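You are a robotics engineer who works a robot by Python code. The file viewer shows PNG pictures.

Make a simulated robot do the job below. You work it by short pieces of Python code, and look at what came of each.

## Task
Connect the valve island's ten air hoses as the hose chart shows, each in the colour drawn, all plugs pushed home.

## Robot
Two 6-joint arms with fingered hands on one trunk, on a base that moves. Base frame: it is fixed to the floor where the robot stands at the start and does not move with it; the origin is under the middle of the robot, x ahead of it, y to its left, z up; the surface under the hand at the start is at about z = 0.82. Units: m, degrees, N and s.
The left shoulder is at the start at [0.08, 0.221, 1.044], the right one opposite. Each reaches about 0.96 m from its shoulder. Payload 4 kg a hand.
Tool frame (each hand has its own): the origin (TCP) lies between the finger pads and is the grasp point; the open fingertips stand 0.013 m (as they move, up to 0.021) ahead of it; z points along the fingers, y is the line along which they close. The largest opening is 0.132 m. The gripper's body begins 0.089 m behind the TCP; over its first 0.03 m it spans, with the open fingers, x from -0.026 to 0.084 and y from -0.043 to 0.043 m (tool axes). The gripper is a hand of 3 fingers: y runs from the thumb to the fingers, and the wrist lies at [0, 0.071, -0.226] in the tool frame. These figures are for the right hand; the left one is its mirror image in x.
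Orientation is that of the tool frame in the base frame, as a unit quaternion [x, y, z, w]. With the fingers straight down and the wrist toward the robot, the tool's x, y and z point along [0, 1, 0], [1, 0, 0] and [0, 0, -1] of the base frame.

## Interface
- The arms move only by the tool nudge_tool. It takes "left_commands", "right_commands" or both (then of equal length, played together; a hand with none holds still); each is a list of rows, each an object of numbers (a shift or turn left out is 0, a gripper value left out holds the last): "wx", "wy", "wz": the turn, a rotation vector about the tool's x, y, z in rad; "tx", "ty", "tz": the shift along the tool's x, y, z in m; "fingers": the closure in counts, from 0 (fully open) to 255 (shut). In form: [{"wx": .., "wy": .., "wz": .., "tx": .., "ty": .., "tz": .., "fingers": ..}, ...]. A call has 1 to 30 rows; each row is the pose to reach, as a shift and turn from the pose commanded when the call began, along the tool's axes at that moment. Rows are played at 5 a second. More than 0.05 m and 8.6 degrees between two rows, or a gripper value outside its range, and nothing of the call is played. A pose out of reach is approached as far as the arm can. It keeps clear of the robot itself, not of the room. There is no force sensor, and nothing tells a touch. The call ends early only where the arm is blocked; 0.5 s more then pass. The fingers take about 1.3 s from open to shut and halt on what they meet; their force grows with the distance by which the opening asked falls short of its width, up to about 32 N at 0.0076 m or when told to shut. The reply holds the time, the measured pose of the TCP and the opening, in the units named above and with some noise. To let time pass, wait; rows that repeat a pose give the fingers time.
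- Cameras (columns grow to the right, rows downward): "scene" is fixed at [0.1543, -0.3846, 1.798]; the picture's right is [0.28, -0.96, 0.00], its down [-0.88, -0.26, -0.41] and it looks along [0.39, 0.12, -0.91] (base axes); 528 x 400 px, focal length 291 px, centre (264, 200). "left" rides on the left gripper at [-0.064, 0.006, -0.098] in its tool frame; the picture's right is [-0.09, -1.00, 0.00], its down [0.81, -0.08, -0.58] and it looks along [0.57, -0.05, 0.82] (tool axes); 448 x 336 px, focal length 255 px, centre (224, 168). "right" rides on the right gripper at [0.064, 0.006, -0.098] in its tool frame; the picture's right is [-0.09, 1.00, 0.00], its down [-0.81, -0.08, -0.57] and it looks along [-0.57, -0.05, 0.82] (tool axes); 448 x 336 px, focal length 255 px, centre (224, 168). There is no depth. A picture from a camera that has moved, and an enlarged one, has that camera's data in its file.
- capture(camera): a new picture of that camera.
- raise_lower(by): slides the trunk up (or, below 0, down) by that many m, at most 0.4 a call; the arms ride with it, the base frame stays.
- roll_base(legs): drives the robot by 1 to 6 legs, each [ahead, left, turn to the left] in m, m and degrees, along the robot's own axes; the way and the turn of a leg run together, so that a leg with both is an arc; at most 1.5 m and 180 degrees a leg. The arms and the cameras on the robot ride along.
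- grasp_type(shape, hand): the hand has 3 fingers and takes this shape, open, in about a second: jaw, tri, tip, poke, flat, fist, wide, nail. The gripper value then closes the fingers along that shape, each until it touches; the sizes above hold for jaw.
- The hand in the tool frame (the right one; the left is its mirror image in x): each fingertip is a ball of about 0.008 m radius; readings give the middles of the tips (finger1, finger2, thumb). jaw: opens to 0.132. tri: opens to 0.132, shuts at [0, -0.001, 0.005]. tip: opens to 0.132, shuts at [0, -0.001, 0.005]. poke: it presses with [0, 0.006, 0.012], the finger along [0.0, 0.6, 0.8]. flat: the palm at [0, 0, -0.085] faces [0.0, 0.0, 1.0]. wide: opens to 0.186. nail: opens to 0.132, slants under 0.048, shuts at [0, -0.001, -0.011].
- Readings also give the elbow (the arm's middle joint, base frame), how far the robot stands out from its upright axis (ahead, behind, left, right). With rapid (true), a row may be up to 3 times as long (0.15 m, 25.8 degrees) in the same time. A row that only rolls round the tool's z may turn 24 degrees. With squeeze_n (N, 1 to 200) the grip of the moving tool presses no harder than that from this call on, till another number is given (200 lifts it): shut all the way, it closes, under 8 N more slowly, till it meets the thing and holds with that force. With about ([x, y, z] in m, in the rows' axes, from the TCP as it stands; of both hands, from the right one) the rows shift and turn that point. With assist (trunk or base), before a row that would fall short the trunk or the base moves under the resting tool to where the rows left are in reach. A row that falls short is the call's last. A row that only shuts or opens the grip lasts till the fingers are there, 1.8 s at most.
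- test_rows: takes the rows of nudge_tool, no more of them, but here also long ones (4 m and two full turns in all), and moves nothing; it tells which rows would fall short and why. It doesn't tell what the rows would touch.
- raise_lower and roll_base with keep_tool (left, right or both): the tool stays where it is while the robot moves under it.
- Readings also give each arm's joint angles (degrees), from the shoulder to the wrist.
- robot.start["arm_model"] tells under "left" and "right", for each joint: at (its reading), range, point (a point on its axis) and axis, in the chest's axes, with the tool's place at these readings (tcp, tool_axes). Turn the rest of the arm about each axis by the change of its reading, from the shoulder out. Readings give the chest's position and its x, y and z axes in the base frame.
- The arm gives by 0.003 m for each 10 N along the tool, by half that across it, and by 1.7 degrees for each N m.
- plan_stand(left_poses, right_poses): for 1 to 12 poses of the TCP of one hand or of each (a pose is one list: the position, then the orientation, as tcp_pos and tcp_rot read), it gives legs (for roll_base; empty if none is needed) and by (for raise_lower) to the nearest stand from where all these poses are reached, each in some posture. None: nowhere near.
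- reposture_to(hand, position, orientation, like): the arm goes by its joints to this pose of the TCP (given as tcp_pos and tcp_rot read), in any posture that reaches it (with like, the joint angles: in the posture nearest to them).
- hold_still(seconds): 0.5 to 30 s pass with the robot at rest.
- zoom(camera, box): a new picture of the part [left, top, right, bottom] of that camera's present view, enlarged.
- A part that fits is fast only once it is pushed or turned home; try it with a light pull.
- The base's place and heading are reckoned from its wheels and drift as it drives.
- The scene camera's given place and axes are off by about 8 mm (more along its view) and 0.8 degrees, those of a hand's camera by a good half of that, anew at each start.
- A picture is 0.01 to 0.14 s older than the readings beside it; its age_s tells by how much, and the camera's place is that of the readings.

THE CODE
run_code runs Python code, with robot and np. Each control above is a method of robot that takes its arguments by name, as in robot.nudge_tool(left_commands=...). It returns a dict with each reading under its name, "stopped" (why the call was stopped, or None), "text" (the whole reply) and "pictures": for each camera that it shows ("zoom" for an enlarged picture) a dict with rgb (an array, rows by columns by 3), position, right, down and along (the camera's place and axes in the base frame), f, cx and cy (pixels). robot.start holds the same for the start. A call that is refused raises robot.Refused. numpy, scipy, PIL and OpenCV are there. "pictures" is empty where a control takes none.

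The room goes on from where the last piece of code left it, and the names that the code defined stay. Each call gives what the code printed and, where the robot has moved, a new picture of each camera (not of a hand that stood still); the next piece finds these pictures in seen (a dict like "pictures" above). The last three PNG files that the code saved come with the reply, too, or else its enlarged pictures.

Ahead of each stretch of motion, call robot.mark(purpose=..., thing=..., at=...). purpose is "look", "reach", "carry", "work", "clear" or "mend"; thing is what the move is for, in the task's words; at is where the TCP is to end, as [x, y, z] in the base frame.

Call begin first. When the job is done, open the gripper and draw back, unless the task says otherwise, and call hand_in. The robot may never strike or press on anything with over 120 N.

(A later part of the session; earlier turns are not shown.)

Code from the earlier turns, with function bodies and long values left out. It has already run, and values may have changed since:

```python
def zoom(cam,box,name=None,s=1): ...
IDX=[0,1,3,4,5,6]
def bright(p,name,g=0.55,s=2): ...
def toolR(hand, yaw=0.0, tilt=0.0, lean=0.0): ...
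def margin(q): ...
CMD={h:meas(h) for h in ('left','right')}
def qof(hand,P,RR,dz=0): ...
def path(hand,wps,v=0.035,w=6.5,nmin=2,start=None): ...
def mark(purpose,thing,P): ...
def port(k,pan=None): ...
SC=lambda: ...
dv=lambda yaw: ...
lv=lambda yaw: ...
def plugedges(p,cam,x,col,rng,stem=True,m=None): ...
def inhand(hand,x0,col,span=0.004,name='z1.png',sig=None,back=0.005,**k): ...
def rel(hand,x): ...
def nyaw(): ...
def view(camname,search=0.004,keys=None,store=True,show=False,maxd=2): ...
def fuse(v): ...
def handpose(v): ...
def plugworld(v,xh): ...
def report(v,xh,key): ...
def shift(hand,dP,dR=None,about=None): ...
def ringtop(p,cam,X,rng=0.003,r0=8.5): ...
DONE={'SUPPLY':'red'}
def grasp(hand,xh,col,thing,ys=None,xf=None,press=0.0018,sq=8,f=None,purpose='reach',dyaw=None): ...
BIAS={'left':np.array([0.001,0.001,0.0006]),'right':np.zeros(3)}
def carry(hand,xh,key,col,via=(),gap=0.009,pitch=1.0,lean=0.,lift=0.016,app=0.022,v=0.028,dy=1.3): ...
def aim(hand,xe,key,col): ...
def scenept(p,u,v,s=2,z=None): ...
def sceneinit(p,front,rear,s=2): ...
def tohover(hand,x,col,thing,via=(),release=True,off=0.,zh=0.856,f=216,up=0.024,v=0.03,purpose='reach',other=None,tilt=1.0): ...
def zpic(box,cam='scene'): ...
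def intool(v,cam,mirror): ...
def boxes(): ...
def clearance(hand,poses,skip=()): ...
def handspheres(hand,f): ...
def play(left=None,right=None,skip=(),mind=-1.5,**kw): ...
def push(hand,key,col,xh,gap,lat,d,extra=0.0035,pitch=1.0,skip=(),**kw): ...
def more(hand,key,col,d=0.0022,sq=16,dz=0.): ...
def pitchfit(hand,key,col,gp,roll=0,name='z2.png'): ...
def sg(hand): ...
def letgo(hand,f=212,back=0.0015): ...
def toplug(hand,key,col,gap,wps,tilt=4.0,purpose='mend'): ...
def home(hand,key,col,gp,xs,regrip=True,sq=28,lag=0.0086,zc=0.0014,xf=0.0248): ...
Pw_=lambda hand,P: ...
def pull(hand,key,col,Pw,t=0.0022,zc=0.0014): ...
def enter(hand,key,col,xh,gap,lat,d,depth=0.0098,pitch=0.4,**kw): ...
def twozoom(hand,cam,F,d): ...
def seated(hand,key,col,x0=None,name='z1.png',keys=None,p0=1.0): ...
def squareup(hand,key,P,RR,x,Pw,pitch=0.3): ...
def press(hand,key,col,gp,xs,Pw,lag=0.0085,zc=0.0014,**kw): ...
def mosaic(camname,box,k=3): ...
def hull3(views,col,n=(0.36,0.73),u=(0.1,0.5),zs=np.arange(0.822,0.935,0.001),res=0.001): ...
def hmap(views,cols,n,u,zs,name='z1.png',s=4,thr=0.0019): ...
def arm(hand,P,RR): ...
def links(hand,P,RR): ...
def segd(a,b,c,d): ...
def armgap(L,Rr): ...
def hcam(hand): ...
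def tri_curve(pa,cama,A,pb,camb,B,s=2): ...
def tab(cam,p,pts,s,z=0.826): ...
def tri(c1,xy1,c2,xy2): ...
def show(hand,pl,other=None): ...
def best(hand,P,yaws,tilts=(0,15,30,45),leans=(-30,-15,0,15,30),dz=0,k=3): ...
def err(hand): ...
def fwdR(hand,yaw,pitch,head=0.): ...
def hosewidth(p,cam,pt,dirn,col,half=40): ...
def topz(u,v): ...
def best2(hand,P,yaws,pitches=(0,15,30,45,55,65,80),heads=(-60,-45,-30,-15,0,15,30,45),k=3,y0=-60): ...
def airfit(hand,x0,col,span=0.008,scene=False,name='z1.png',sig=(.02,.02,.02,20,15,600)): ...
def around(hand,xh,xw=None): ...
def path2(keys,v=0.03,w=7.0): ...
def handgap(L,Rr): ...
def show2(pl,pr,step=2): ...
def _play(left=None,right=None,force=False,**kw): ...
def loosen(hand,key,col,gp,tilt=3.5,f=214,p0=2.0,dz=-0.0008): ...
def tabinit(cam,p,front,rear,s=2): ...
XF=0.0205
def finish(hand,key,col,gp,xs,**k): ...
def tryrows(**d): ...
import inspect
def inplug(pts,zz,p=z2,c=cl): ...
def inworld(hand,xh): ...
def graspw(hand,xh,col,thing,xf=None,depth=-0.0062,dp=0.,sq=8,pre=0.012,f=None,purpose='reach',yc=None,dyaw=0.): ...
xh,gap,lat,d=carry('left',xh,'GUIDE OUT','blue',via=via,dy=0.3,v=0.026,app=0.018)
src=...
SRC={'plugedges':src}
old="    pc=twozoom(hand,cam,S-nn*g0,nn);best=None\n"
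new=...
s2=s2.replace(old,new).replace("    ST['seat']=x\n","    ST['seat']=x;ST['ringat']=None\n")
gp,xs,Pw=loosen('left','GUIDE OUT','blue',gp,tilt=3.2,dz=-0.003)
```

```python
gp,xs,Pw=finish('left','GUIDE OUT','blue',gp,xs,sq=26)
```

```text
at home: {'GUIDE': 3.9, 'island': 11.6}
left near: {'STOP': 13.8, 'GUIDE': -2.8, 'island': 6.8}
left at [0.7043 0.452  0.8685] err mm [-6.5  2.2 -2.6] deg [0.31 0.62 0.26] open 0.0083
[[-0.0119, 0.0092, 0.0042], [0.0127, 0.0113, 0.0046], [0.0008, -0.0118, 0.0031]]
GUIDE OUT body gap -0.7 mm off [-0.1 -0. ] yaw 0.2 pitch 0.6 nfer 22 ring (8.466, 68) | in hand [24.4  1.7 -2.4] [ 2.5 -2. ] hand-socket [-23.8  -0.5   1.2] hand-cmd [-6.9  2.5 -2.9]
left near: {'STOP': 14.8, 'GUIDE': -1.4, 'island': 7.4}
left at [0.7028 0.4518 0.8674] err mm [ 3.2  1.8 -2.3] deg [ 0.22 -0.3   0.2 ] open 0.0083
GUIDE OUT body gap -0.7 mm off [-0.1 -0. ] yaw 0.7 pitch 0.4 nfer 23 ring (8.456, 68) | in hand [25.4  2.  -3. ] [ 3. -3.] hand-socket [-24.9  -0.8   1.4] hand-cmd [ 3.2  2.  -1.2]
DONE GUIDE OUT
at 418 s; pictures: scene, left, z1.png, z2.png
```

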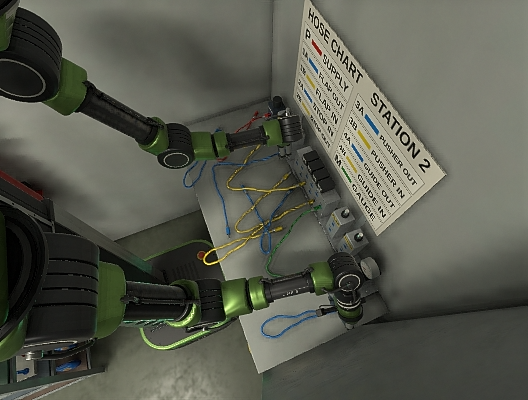

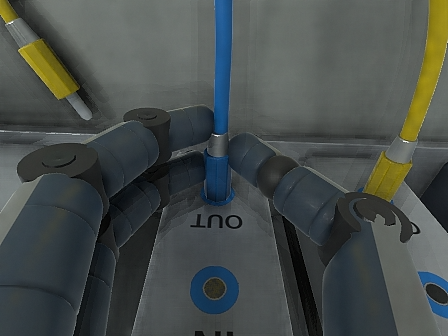

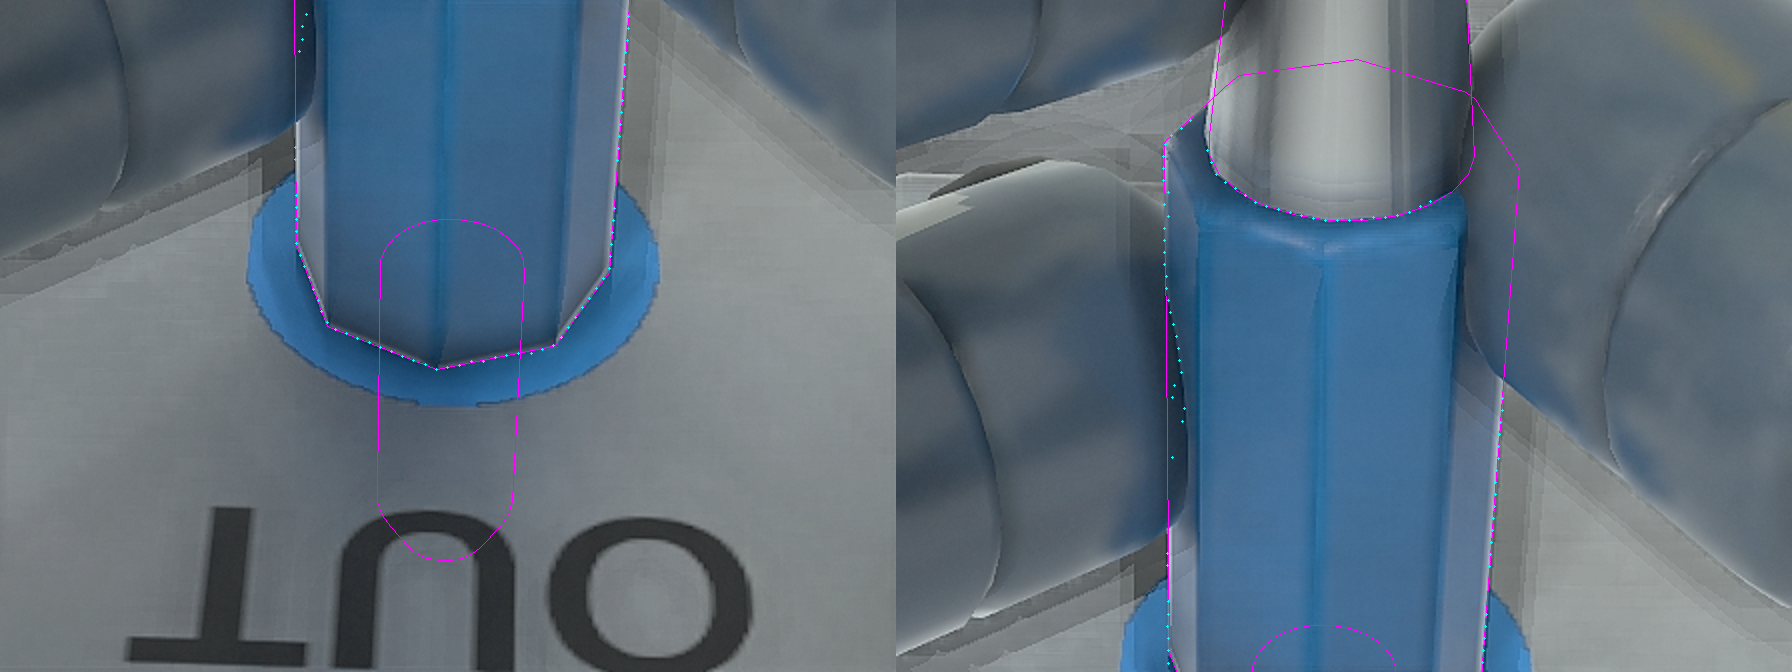

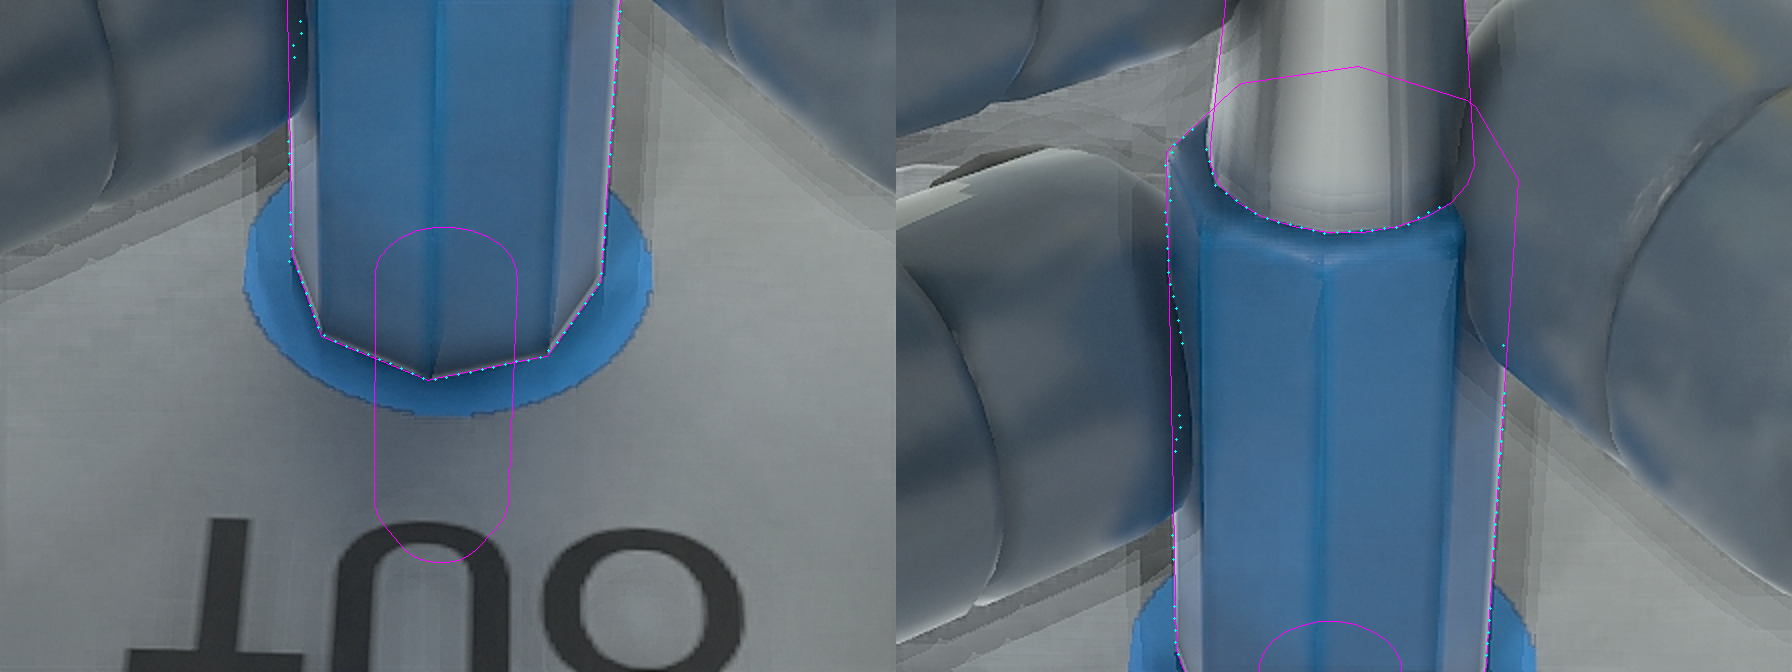

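```python
pl_=robot.capture(camera='left')['pictures']['left'];cl=hcam('left')
x=tabinit(cl,pl_,(72,92),(34,47),1);print(x)
wps=letgo('left')
def hover(hand,x,col,thing,wps=(),zh=0.858,f=212,tilt=1.0,purpose='reach',v=0.02,sig=None,other=None,fit=True,lean=0.,off=0.):
    g=x[:3]-XF*dv(x[3]);hov=np.r_[g[:2],zh]+off*lv(x[3])-BIAS[hand];Rh=toolR(hand,x[3],tilt,lean)
    pl=path(hand,[(np.array(w[0],float),Rh if w[1] is None else w[1])+tuple(w[2:]) for w in wps]+[(hov,Rh,f,v)])
    mark(purpose,thing,hov);r=play(**{hand:pl},**(other or {}))
    if fit: return inhand(hand,rel(hand,x),col,span=0.008,sig=sig or [.02,.02,.002,20,.5,600],back=0.008)
xh=hover('left',x,'yellow','yellow hose plug for GUIDE IN',wps+[([0.683,0.415,0.895],toolR('left',10,2),212,0.02)]);print(inworld('left',xh))
```

```text
[ 0.6927  0.3753  0.8287 25.8916  0.      0.    ]
left near: {'GUIDE': 6.6, 'island': 11.1, 'plug GUIDE OUT': 1.7}
left at [0.7023 0.4506 0.8682] err mm [ 1.1  0.6 -1.5] deg [ 0.22 -0.3   0.1 ] open 0.0243
left near: {'GUIDE': 7.8, 'island': 11.6, 'plug GUIDE OUT': 1.7}
left at [0.6743 0.3666 0.8575] err mm [1.  1.3 0.1] deg [ 0.17 -0.23  0.26] open 0.0231
plug [ 0.0199 -0.0024 -0.0299] yaw -3.3 pitch -1.1 roll -20 n [133, 47, 24] med res 0.22 score 0.92
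[  0.6938   0.3735   0.8281  22.8839   0.1678 -19.6588]
at 421 s; pictures: scene, left, z1.png
```

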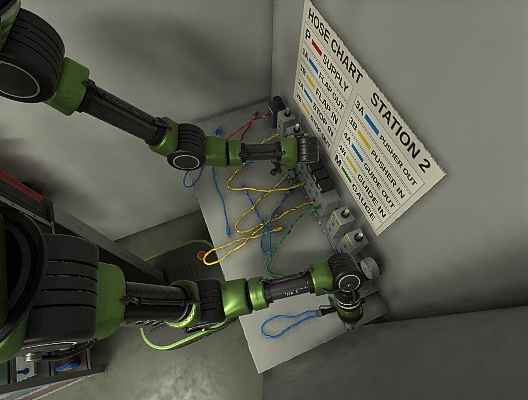

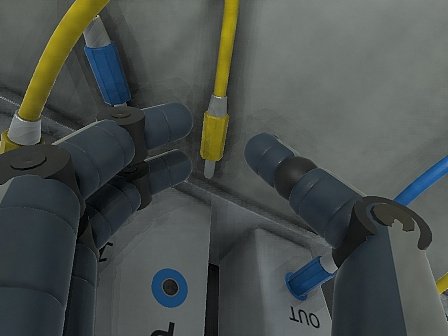

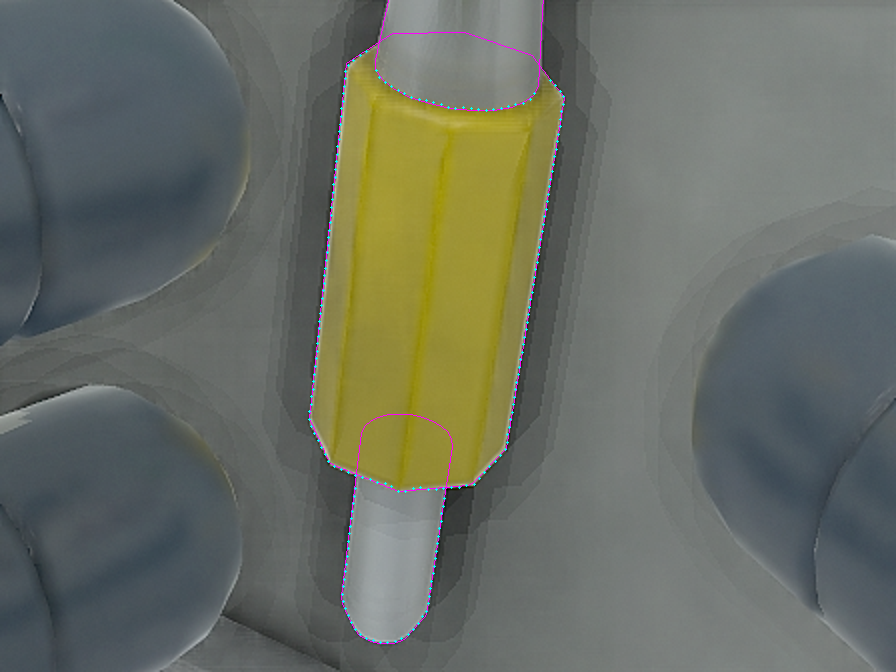

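```python
xh=grasp('left',xh,'yellow','yellow hose plug for GUIDE IN');print(xh)
```

```text
left near: {'island': 12.1, 'plate': 8.7, 'plug 2B': 6.4}
left at [0.6752 0.3649 0.8353] err mm [1.3 1.5 2.8] deg [ 0.37 -0.09  0.37] open 0.0062
[[-0.0122, 0.0105, 0.0061], [0.0121, 0.0121, 0.0062], [0.0008, -0.0145, 0.0049]]
plug [ 0.0202  0.0015 -0.0071] yaw 0.7 pitch -1.1 roll -19 n [97, 42, 24] med res 0.42 score 0.76
[  0.0202   0.0015  -0.0071   0.7136  -1.0674 -18.96  ]
at 423 s; pictures: scene, left, z1.png
```

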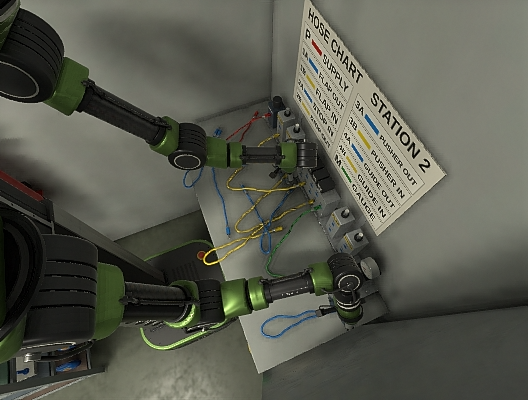

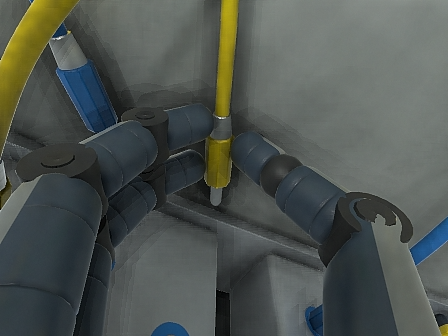

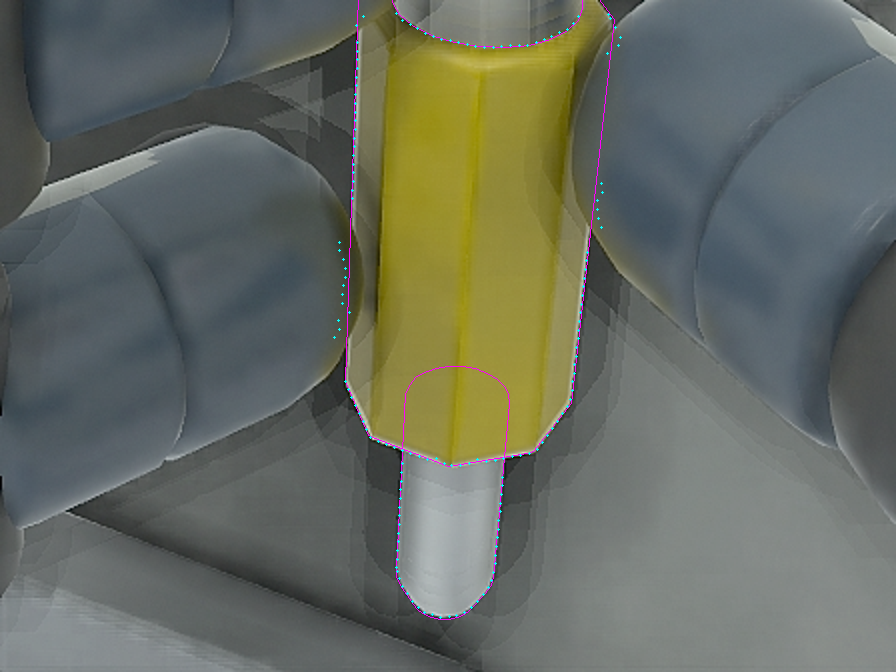

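```python
via=[([0.670,0.388,0.868],toolR('left',26,6)),([0.663,0.425,0.905],toolR('left',18,8))]
xh,gap,lat,d=carry('left',xh,'GUIDE IN','yellow',via=via,dy=0.8,v=0.016,app=0.014,lift=0.012)
z=zoom('scene',[190,130,335,275]);bright(z,'z2.png',0.7,2)
```

```text
left near: {'island': 13.1, 'plate': 11.1, 'plug 2B': 9.8}
left at [0.6825 0.4522 0.9214] err mm [0.9 0.7 0.7] deg [ 0.25 -0.1   0.29] open 0.0085
[[-0.0124, 0.0109, 0.0052], [0.0119, 0.012, 0.0052], [-0.0003, -0.0118, 0.0028]]
plug [ 0.0203  0.0019 -0.0059] yaw 4.3 pitch 1.6 roll -10 n [88, 44, 22] med res 0.57 score 0.76
left {'GUIDE IN': [0.92, -0.57, 8.598, 107]}
GUIDE IN tip gap 9.3 mm, off u 1.65 z 1.69, yaw 3.1 pitch 3.8; body gap 25.0 | hand-cmd [ 0.6  1.2 -0. ]
at 427 s; pictures: scene, left, z1.png, z2.png
```

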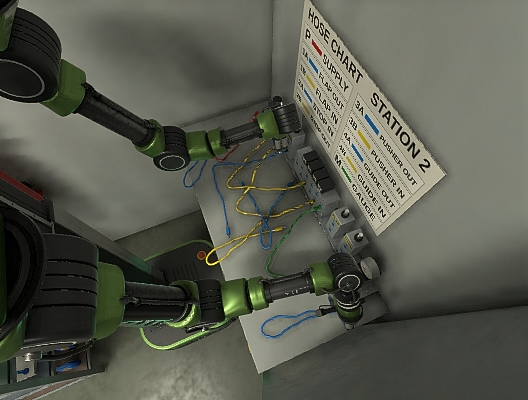

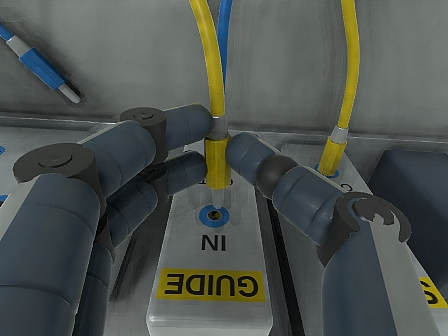

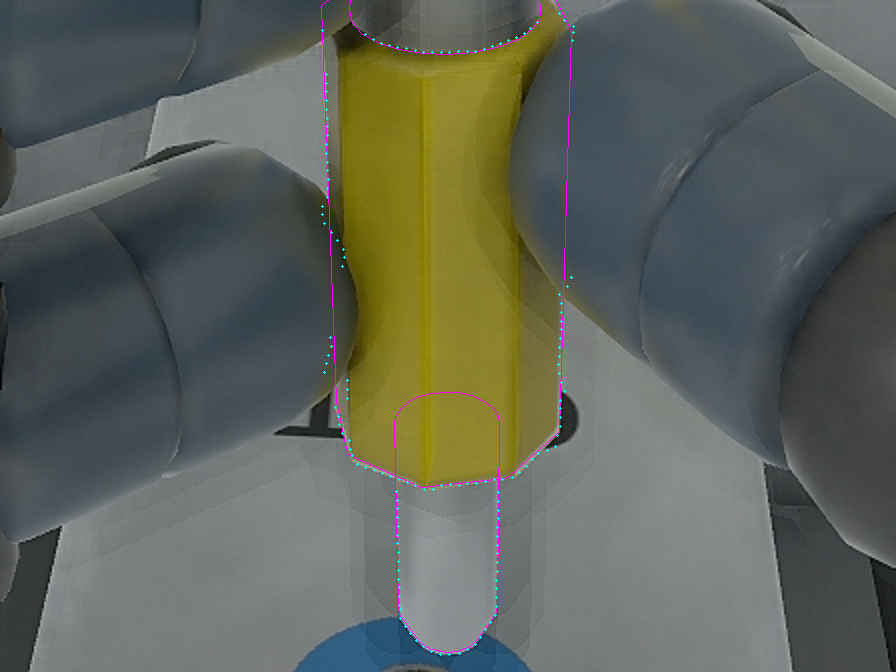

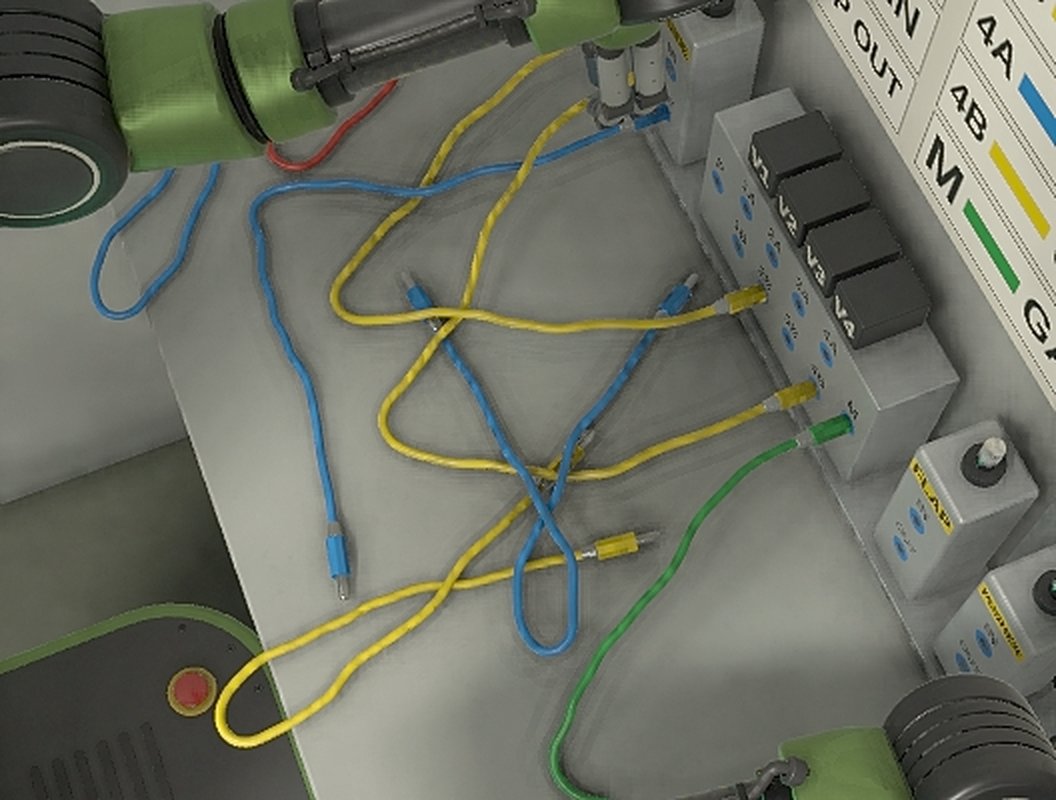

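```python
for x0 in (xh,xh+[0,0,-0.001,0,2,0]):
    xq=inhand('left',x0,'yellow',span=0,sig=[.003,.002,.001,4,3,600])
v=view('left',0.004,show=True);fuse(v);gap,lat,d=report(v,xq,'GUIDE IN')
```

```text
plug [ 0.0205  0.0019 -0.0059] yaw 4.4 pitch 2.3 roll -11 n [88, 44, 21] med res 0.46 score None
plug [ 0.021   0.0019 -0.0065] yaw 4.4 pitch 3.1 roll -13 n [89, 46, 22] med res 0.47 score None
left {'GUIDE IN': [0.91, -0.57, 8.6, 107]}
GUIDE IN tip gap 8.6 mm, off u 1.70 z 1.50, yaw 3.2 pitch 5.3; body gap 24.2 | hand-cmd [ 0.6  1.3 -0.1]
at 427 s; pictures: z1.png
```

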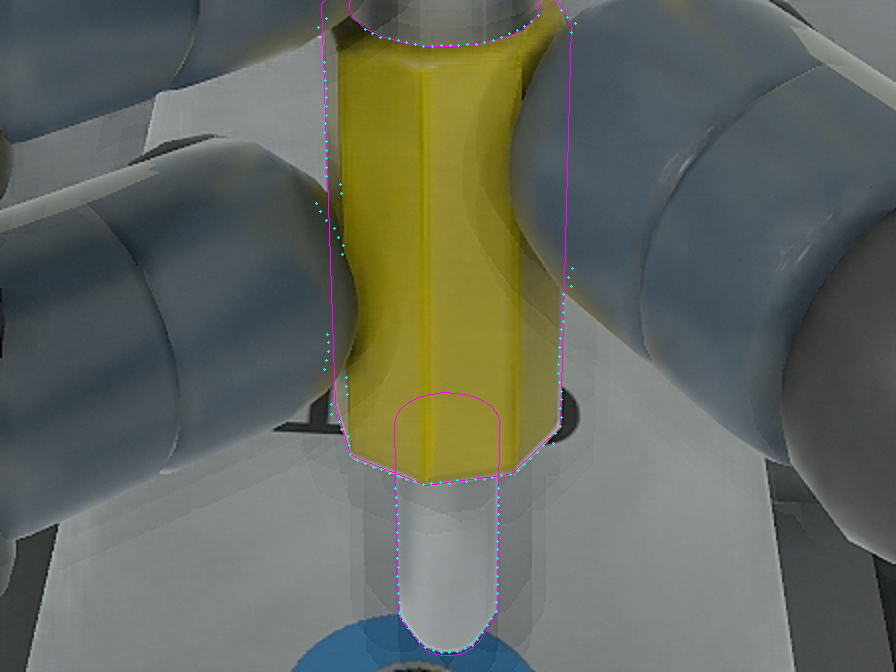

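```python
gp,xs,Pw=enter('left','GUIDE IN','yellow',xq,gap,lat,d,pitch=2.2)
```

```text
left near: {'GUIDE': 8.7}
left at [0.6992 0.4515 0.9199] err mm [-0.9 -0.1 -1.3] deg [ 0.05 -0.18 -0.03] open 0.0085
[[-0.0124, 0.0109, 0.0052], [0.0119, 0.012, 0.0052], [-0.0003, -0.0118, 0.0028]]
GUIDE IN body gap 7.5 mm off [ 0.  -0.4] yaw 0.6 pitch 4.6 nfer 23 ring (8.516, 68) | in hand [20.7  2.1 -6. ] [5.1 5.4] hand-socket [-28.2  -0.2   5.9] hand-cmd [-0.6  1.1 -0.5]
at 428 s; pictures: scene, left, z1.png
```

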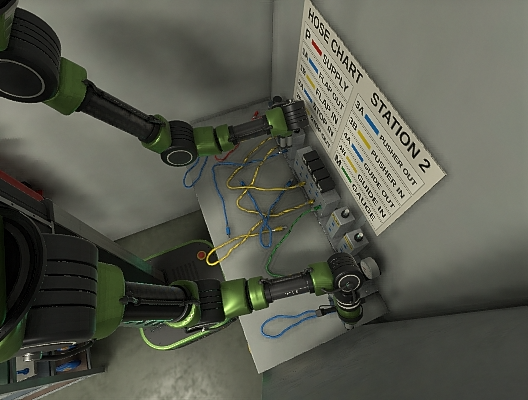

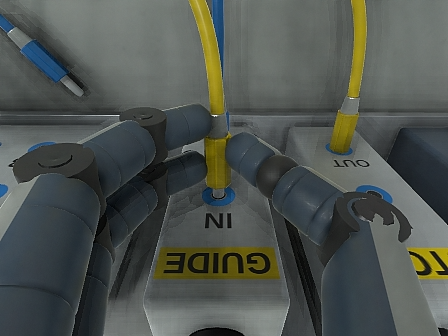

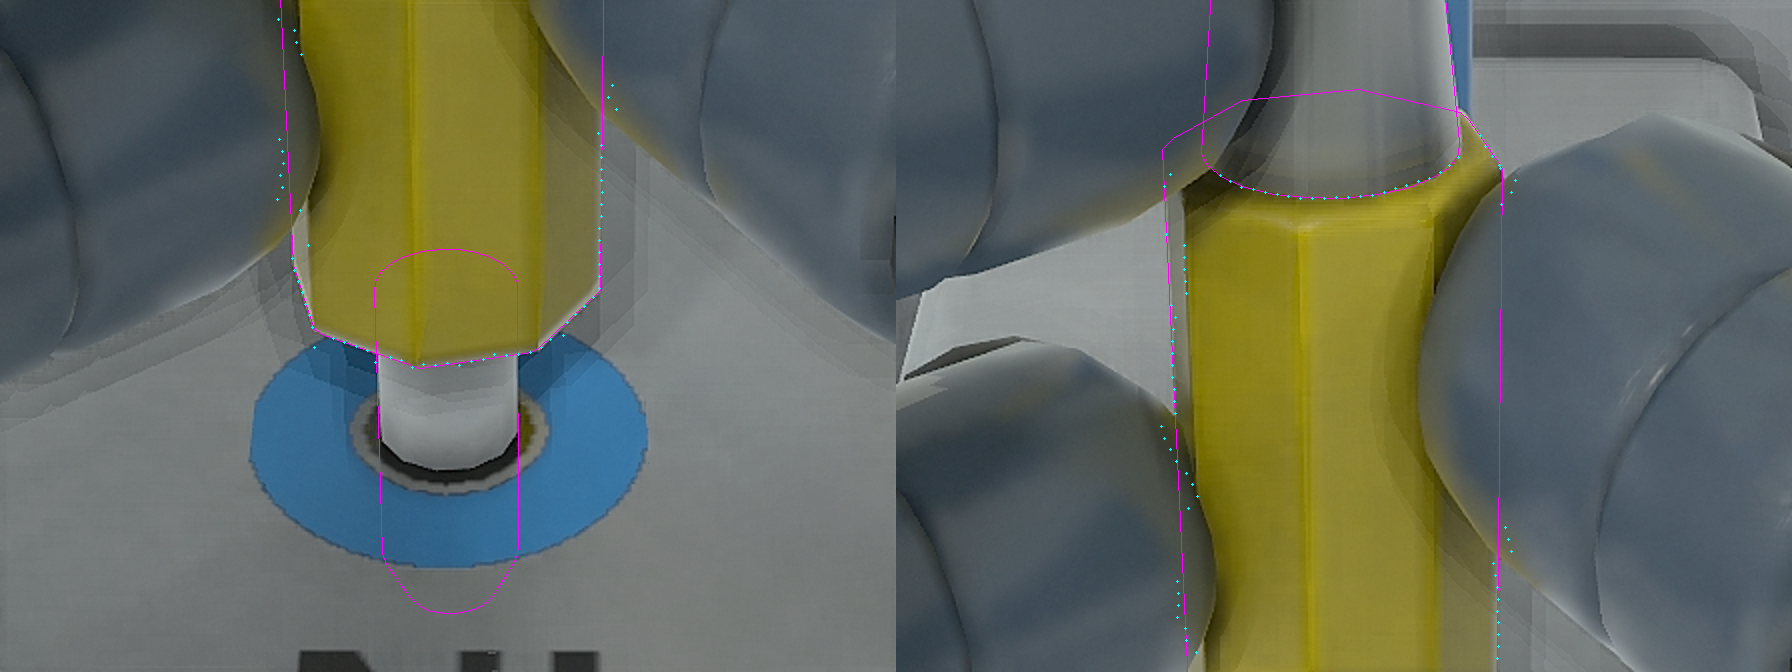

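```python
gp,xs,Pw=loosen('left','GUIDE IN','yellow',gp,tilt=4.2,dz=-0.0035,f=216)
```

```text
left near: {'GUIDE': 9.0}
left at [0.6944 0.4539 0.9164] err mm [ 0.4  1.6 -0.1] deg [ 0.09 -0.01  0.1 ] open 0.0216
GUIDE IN body gap 7.3 mm off [-0.6 -0.7] yaw 3.2 pitch 5.9 nfer 26 ring (8.511, 68) | in hand [25.1 -0.1 -4.2] [5.4 1.6] hand-socket [-32.6   0.9   1.6] hand-cmd [1.1 1.3 0.1]
at 430 s; pictures: scene, left, z1.png
```

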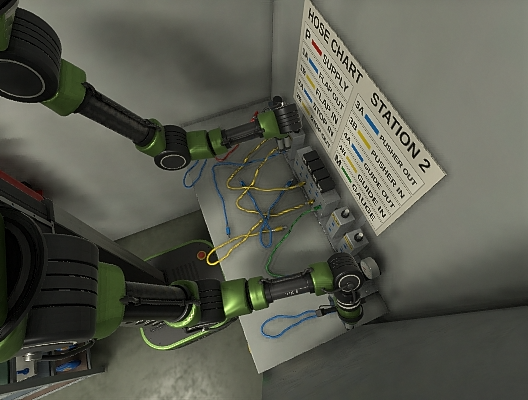

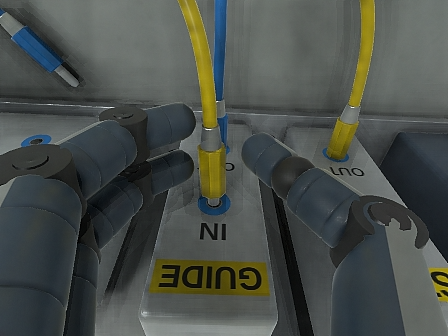

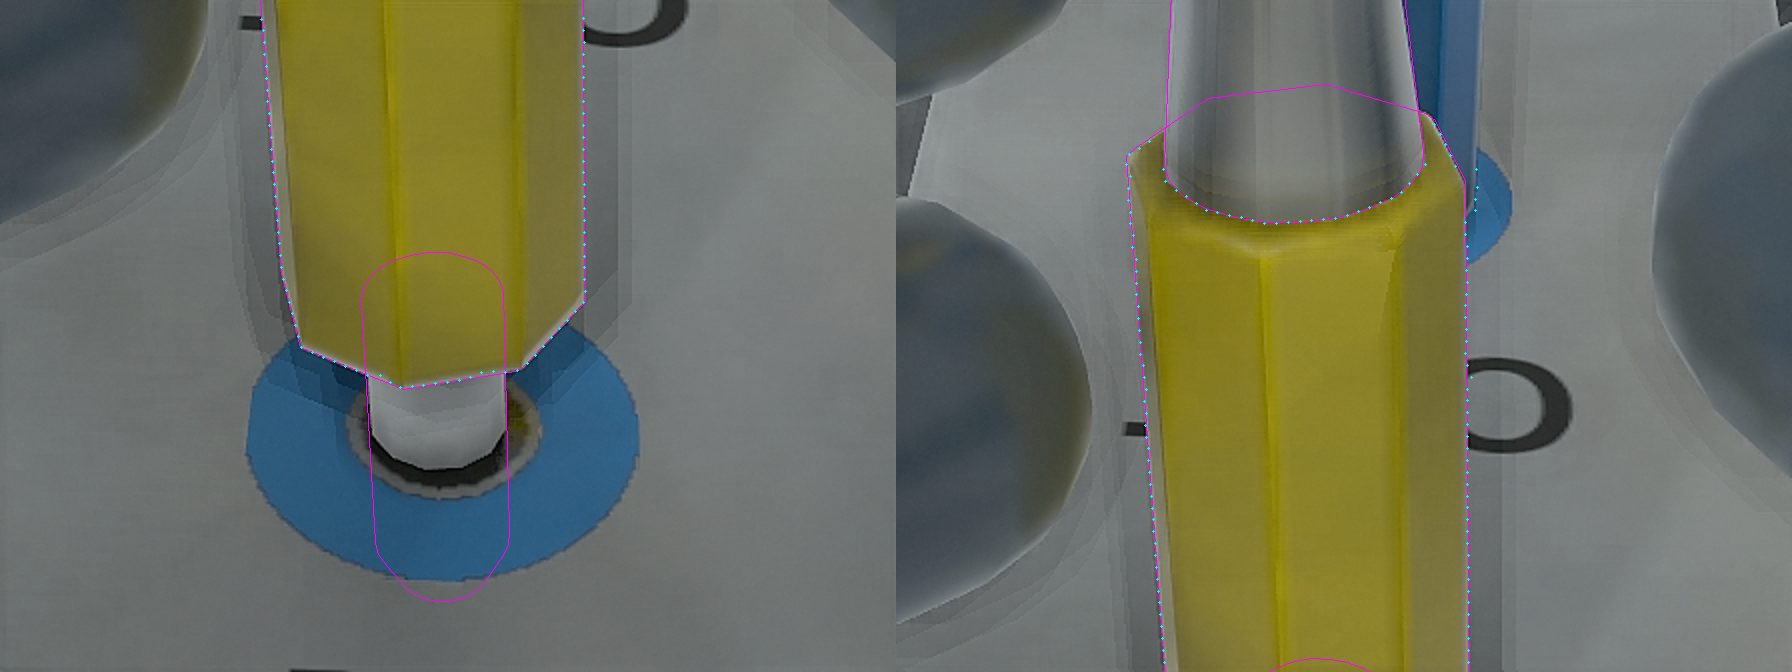

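```python
gp,xs,Pw=finish('left','GUIDE IN','yellow',gp,xs,sq=26)
```

```text
at home: {'GUIDE': 3.9}
left near: {'STOP': 13.7, 'GUIDE': -2.7, 'island': 14.6}
left at [0.7022 0.4522 0.9184] err mm [-8.6  1.3 -2. ] deg [0.02 0.71 0.2 ] open 0.0078
[[-0.0117, 0.0106, 0.0055], [0.0123, 0.0116, 0.0052], [0.0, -0.0111, 0.0022]]
GUIDE IN body gap -0.6 mm off [-0.2  0.1] yaw 1.4 pitch 1.8 nfer 23 ring (8.521, 68) | in hand [24.8  1.2 -5.1] [ 3.6 -1.7] hand-socket [-24.5  -0.1   3.6] hand-cmd [-7.5  1.8 -2. ]
left near: {'STOP': 14.8, 'GUIDE': -1.4, 'island': 15.0}
left at [0.7013 0.4532 0.9182] err mm [ 2.3  2.2 -0.8] deg [-0.03 -0.05  0.35] open 0.0079
GUIDE IN body gap -0.6 mm off [-0.2  0.1] yaw 1.6 pitch 1.6 nfer 23 ring (8.519, 68) | in hand [25.8  1.4 -5.6] [ 3.8 -2.7] hand-socket [-25.6  -0.2   3.7] hand-cmd [ 3.1  1.5 -0.5]
DONE GUIDE IN
at 435 s; pictures: scene, left, z1.png, z2.png
```

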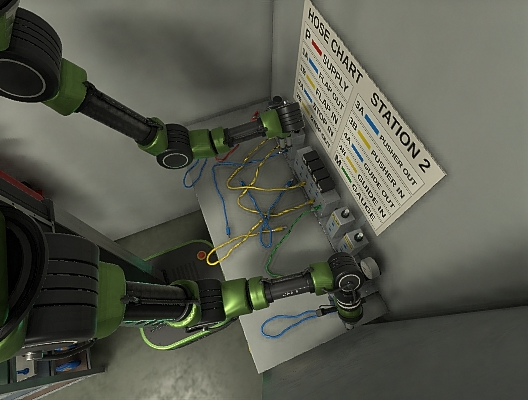

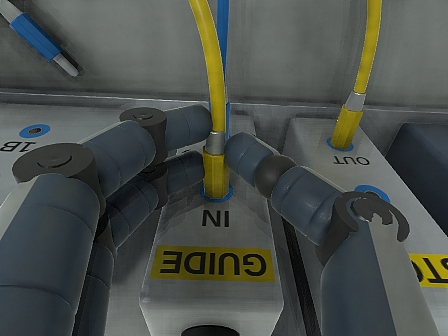

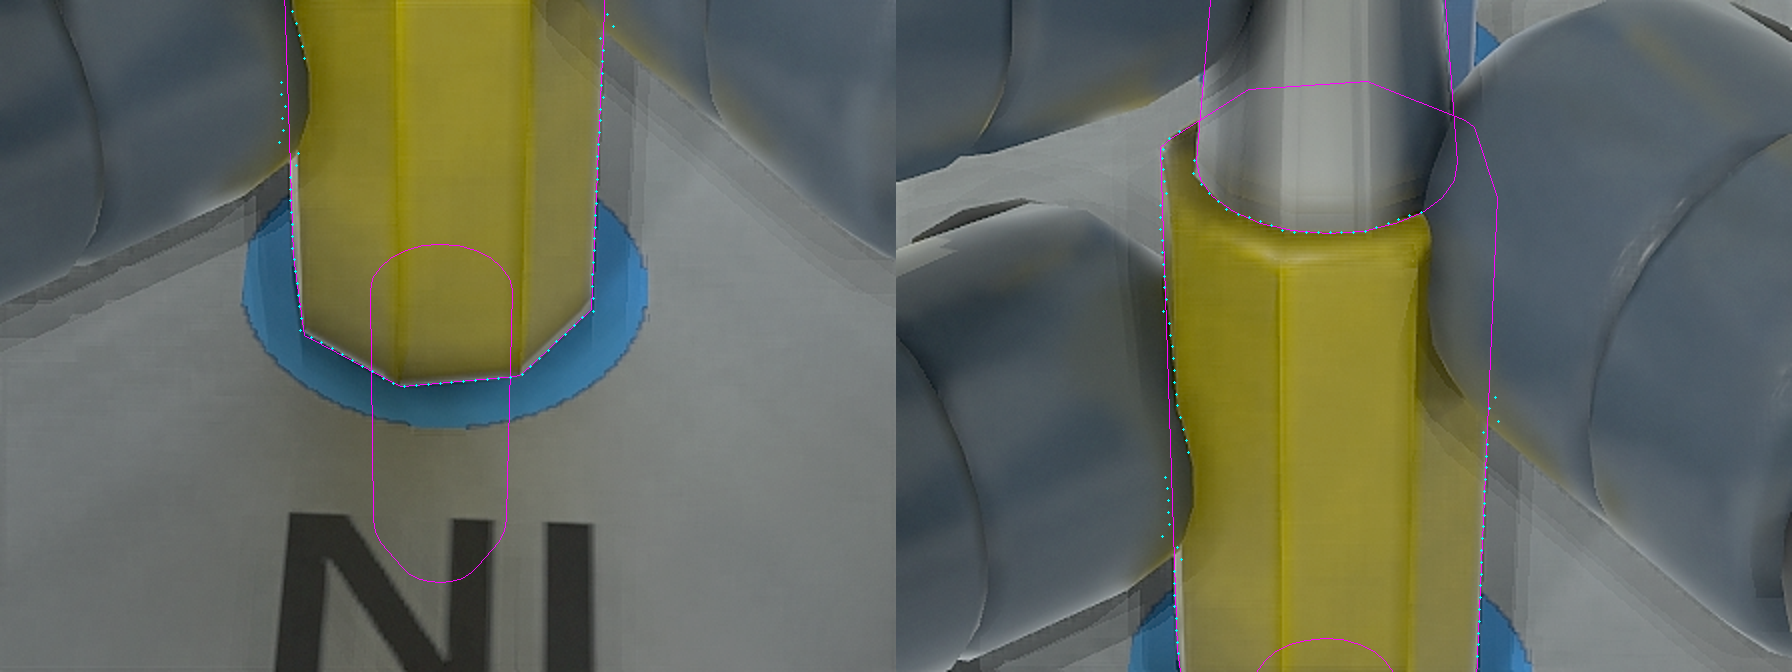

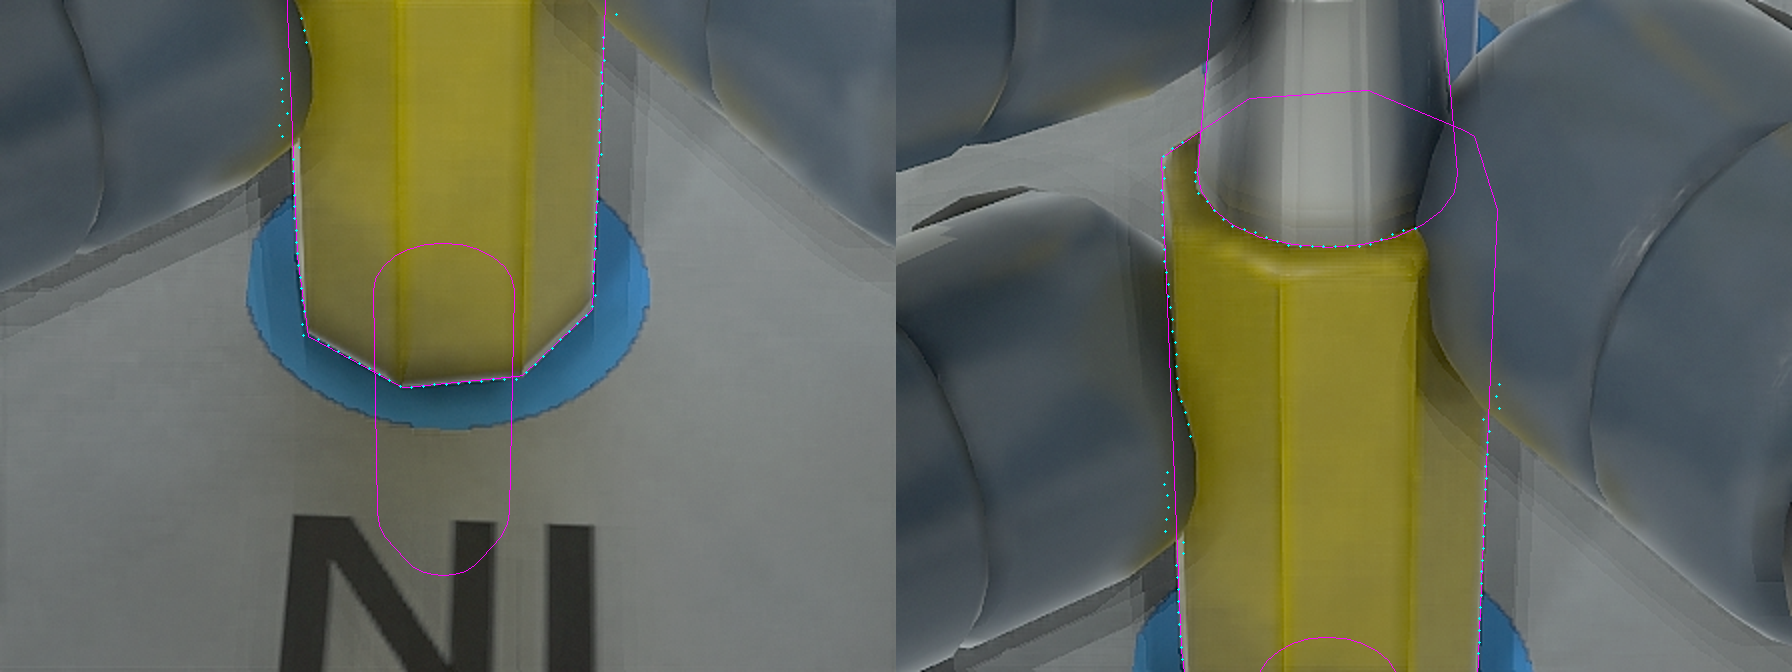

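```python
cam=SC()
z=zoom('scene',[195,170,315,275]);bright(z,'z1.png',0.7,2)
pr=robot.capture(camera='right')['pictures']['right'];bright(pr,'z2.png',0.7,2);cr=hcam('right')
z3=zoom('scene',[250,240,390,350]);bright(z3,'z3.png',0.7,2)
```

```text
at 435 s; pictures: z1.png, z2.png, z3.png
```

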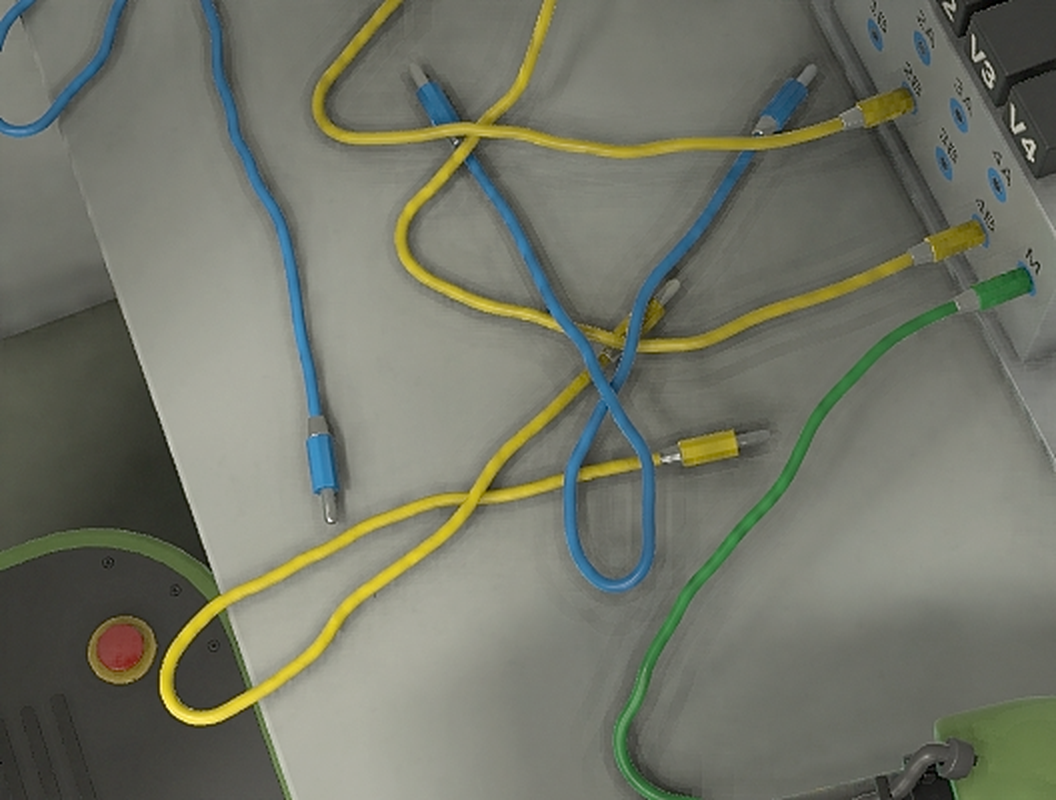

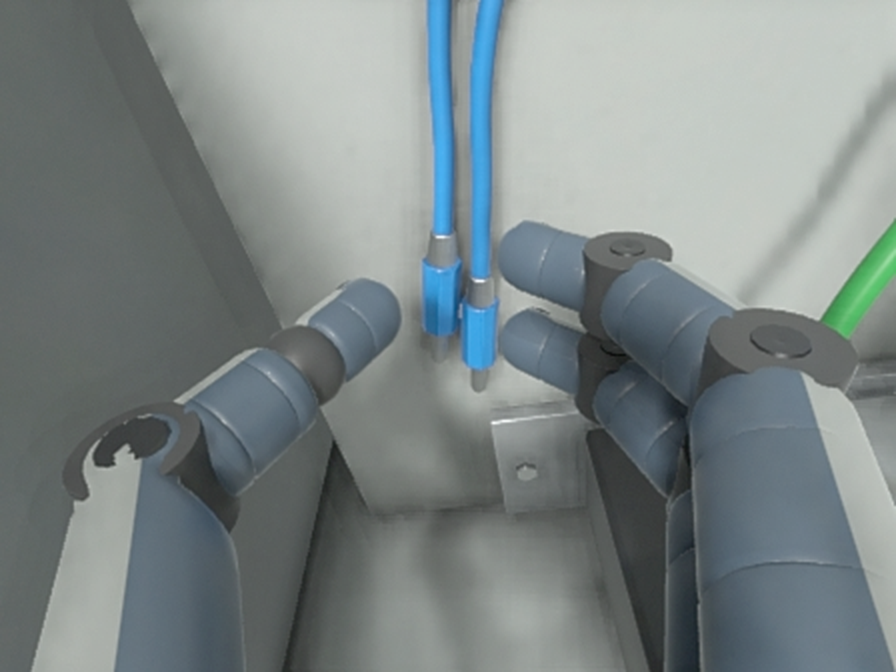

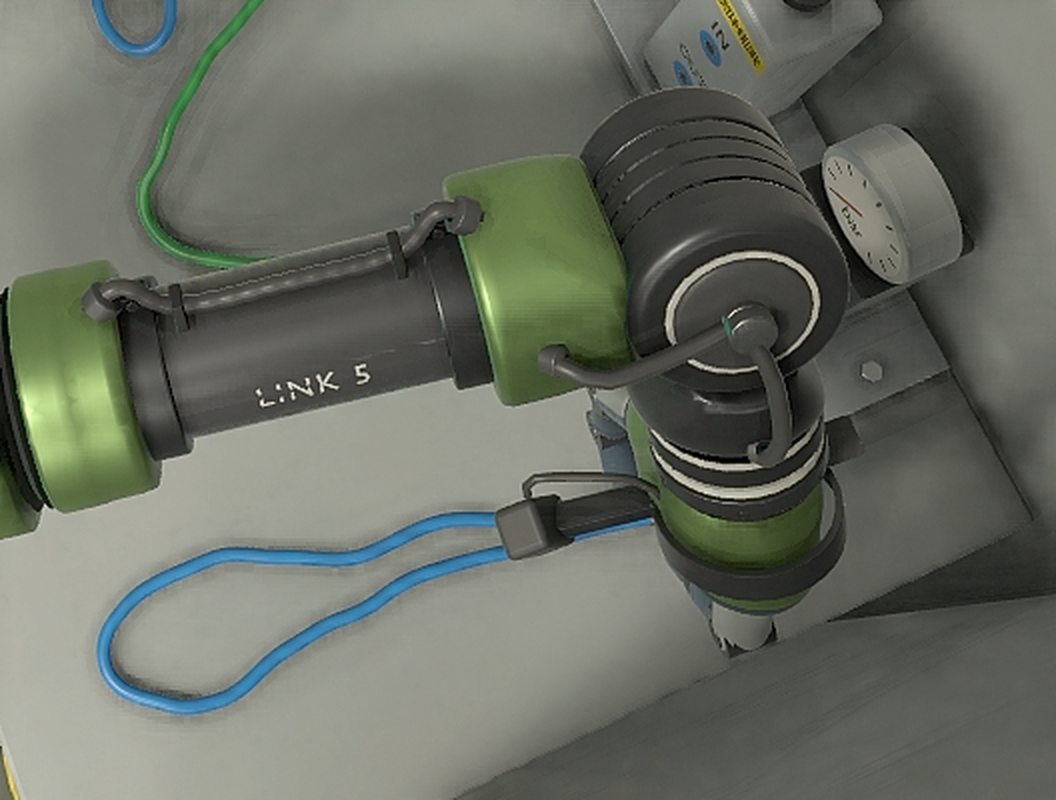

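```python
tab(cam,z,[(615,588),(572,530),(650,530),(575,478),(648,462),(610,395),(565,325),(635,345),(475,497),(660,305),(612,355),(737,442),(680,452),(200,720),(165,680)],2,0.829)
for P,y in (([0.53,0.135,0.86],-100),([0.50,0.135,0.86],-100),([0.53,0.135,0.835],-100),([0.50,0.12,1.0],-100),([0.48,0.15,1.15],-100),([0.48,0.25,1.22],-90),([0.5,0.5,1.22],-60),([0.5,0.6,1.22],-30)):
    RR=toolR('left',y,1);q=qof('left',np.array(P),RR);print(P,y,None if q is None else q[IDX].round(),round(margin(q)),round(armgap((np.array(P),RR),CMD['right']),2))
D0=dict(DONE)
for k,others in (('1B',['3A','3B','4A']),('FLAP OUT',['PUSHER IN','PUSHER OUT','4A']),('3B',[]),('P',['1B']),('3B',['1A','1B'])):
    for o in others: DONE[o]='x'
    for h in ('left','right'):
        print(k,h,clearance(h,[(port(k)+[-0.027,0,0.002],toolR(h,nyaw()-2.5*sg(h),3),212)],['plate']))
    DONE.clear();DONE.update(D0)
```

```text
(615, 588) [0.505 0.14  0.829]
(572, 530) [0.498 0.173 0.829]
(650, 530) [0.531 0.159 0.829]
(575, 478) [0.509 0.195 0.829]
(648, 462) [0.543 0.189 0.829]
(610, 395) [0.54  0.226 0.829]
(565, 325) [0.534 0.268 0.829]
(635, 345) [0.561 0.245 0.829]
(475, 497) [0.463 0.205 0.829]
(660, 305) [0.58  0.259 0.829]
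(612, 355) [0.549 0.245 0.829]
(737, 442) [0.585 0.182 0.829]
(680, 452) [0.558 0.188 0.829]
(200, 720) [0.314 0.157 0.829]
(165, 680) [0.305 0.18  0.829]
[0.53, 0.135, 0.86] -100 [ -47.    8.   89.  -25.  -66. -139.] 33 0.18
[0.5, 0.135, 0.86] -100 [ -50.    5.   93.  -26.  -68. -136.] 36 0.17
[0.53, 0.135, 0.835] -100 [ -47.    8.   85.  -25.  -62. -137.] 35 0.18
[0.5, 0.12, 1.0] -100 [ -51.   12.  109.  -25.  -88. -145.] 27 0.16
[0.48, 0.15, 1.15] -100 [ -51.   22.  125.  -26. -112. -156.] 3 0.19
[0.48, 0.25, 1.22] -90 [ -41.   27.  138.  -32. -128. -166.] -13 0.31
[0.5, 0.5, 1.22] -60 [  -0.   23.  148.  -25. -132. -173.] -17 0.44
[0.5, 0.6, 1.22] -30 [  14.   25.  142.  -37. -131. -167.] -16 0.44
1B left {'island': 6.9, 'valves': 6.5, 'plug 2B': -1.9, 'plug 3A': 14.7}
1B right {'island': 6.4, 'valves': 6.5, 'plug 2B': -1.6}
FLAP OUT left {'FLAP': 6.5, 'PUSHER': 10.8}
FLAP OUT right {'FLAP': 7.1}
3B left {'island': 7.9, 'valves': 6.9, 'plug 2B': -1.6, 'plug 4B': -1.9}
3B right {'island': 7.4, 'valves': 6.9, 'plug 2B': -1.6, 'plug 4B': -1.6}
P left {'island': 6.4, 'valves': 12.7, 'plug 1B': 11.8}
P right {'GUIDE': 11.7, 'island': 5.9, 'plug 1B': 11.8}
3B left {'island': 7.9, 'valves': 6.9, 'plug 2B': -1.6, 'plug 4B': -1.9}
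3B right {'island': 7.4, 'valves': 6.9, 'plug 2B': -1.6, 'plug 4B': -1.6, 'plug 1A': 14.9}
at 435 s; pictures: none, as the robot has not moved
```

```python
wps=letgo('left')
Rh=toolR('left',-105,1);hov=np.array([0.503,0.160,0.872])
pl=path('left',wps+[([0.655,0.42,0.965],toolR('left',-15,2),212,0.03),([0.55,0.24,0.93],toolR('left',-80,1),212,0.035),(hov,Rh,212,0.02)])
print(min(armgap(a,CMD['right']) for a in pl))
mark('reach','blue hose (draw it out of the pile)',hov)
r=play(left=pl)
pa=robot.capture(camera='left')['pictures']['left'];bright(pa,'z2.png',0.7,2);cl=hcam('left')
```

```text
left near: {'GUIDE': 7.7, 'plug GUIDE IN': 2.8}
left at [0.701  0.4528 0.9191] err mm [0.4 1.7 0.1] deg [ 0.02 -0.16  0.35] open 0.0237
0.20322097823200985
left near: {'GUIDE': 8.0, 'plug GUIDE IN': 2.8}
left at [0.5034 0.1618 0.8717] err mm [ 0.4  1.8 -0.3] deg [ 0.45 -0.25  0.49] open 0.023
at 440 s; pictures: scene, left, z2.png
```

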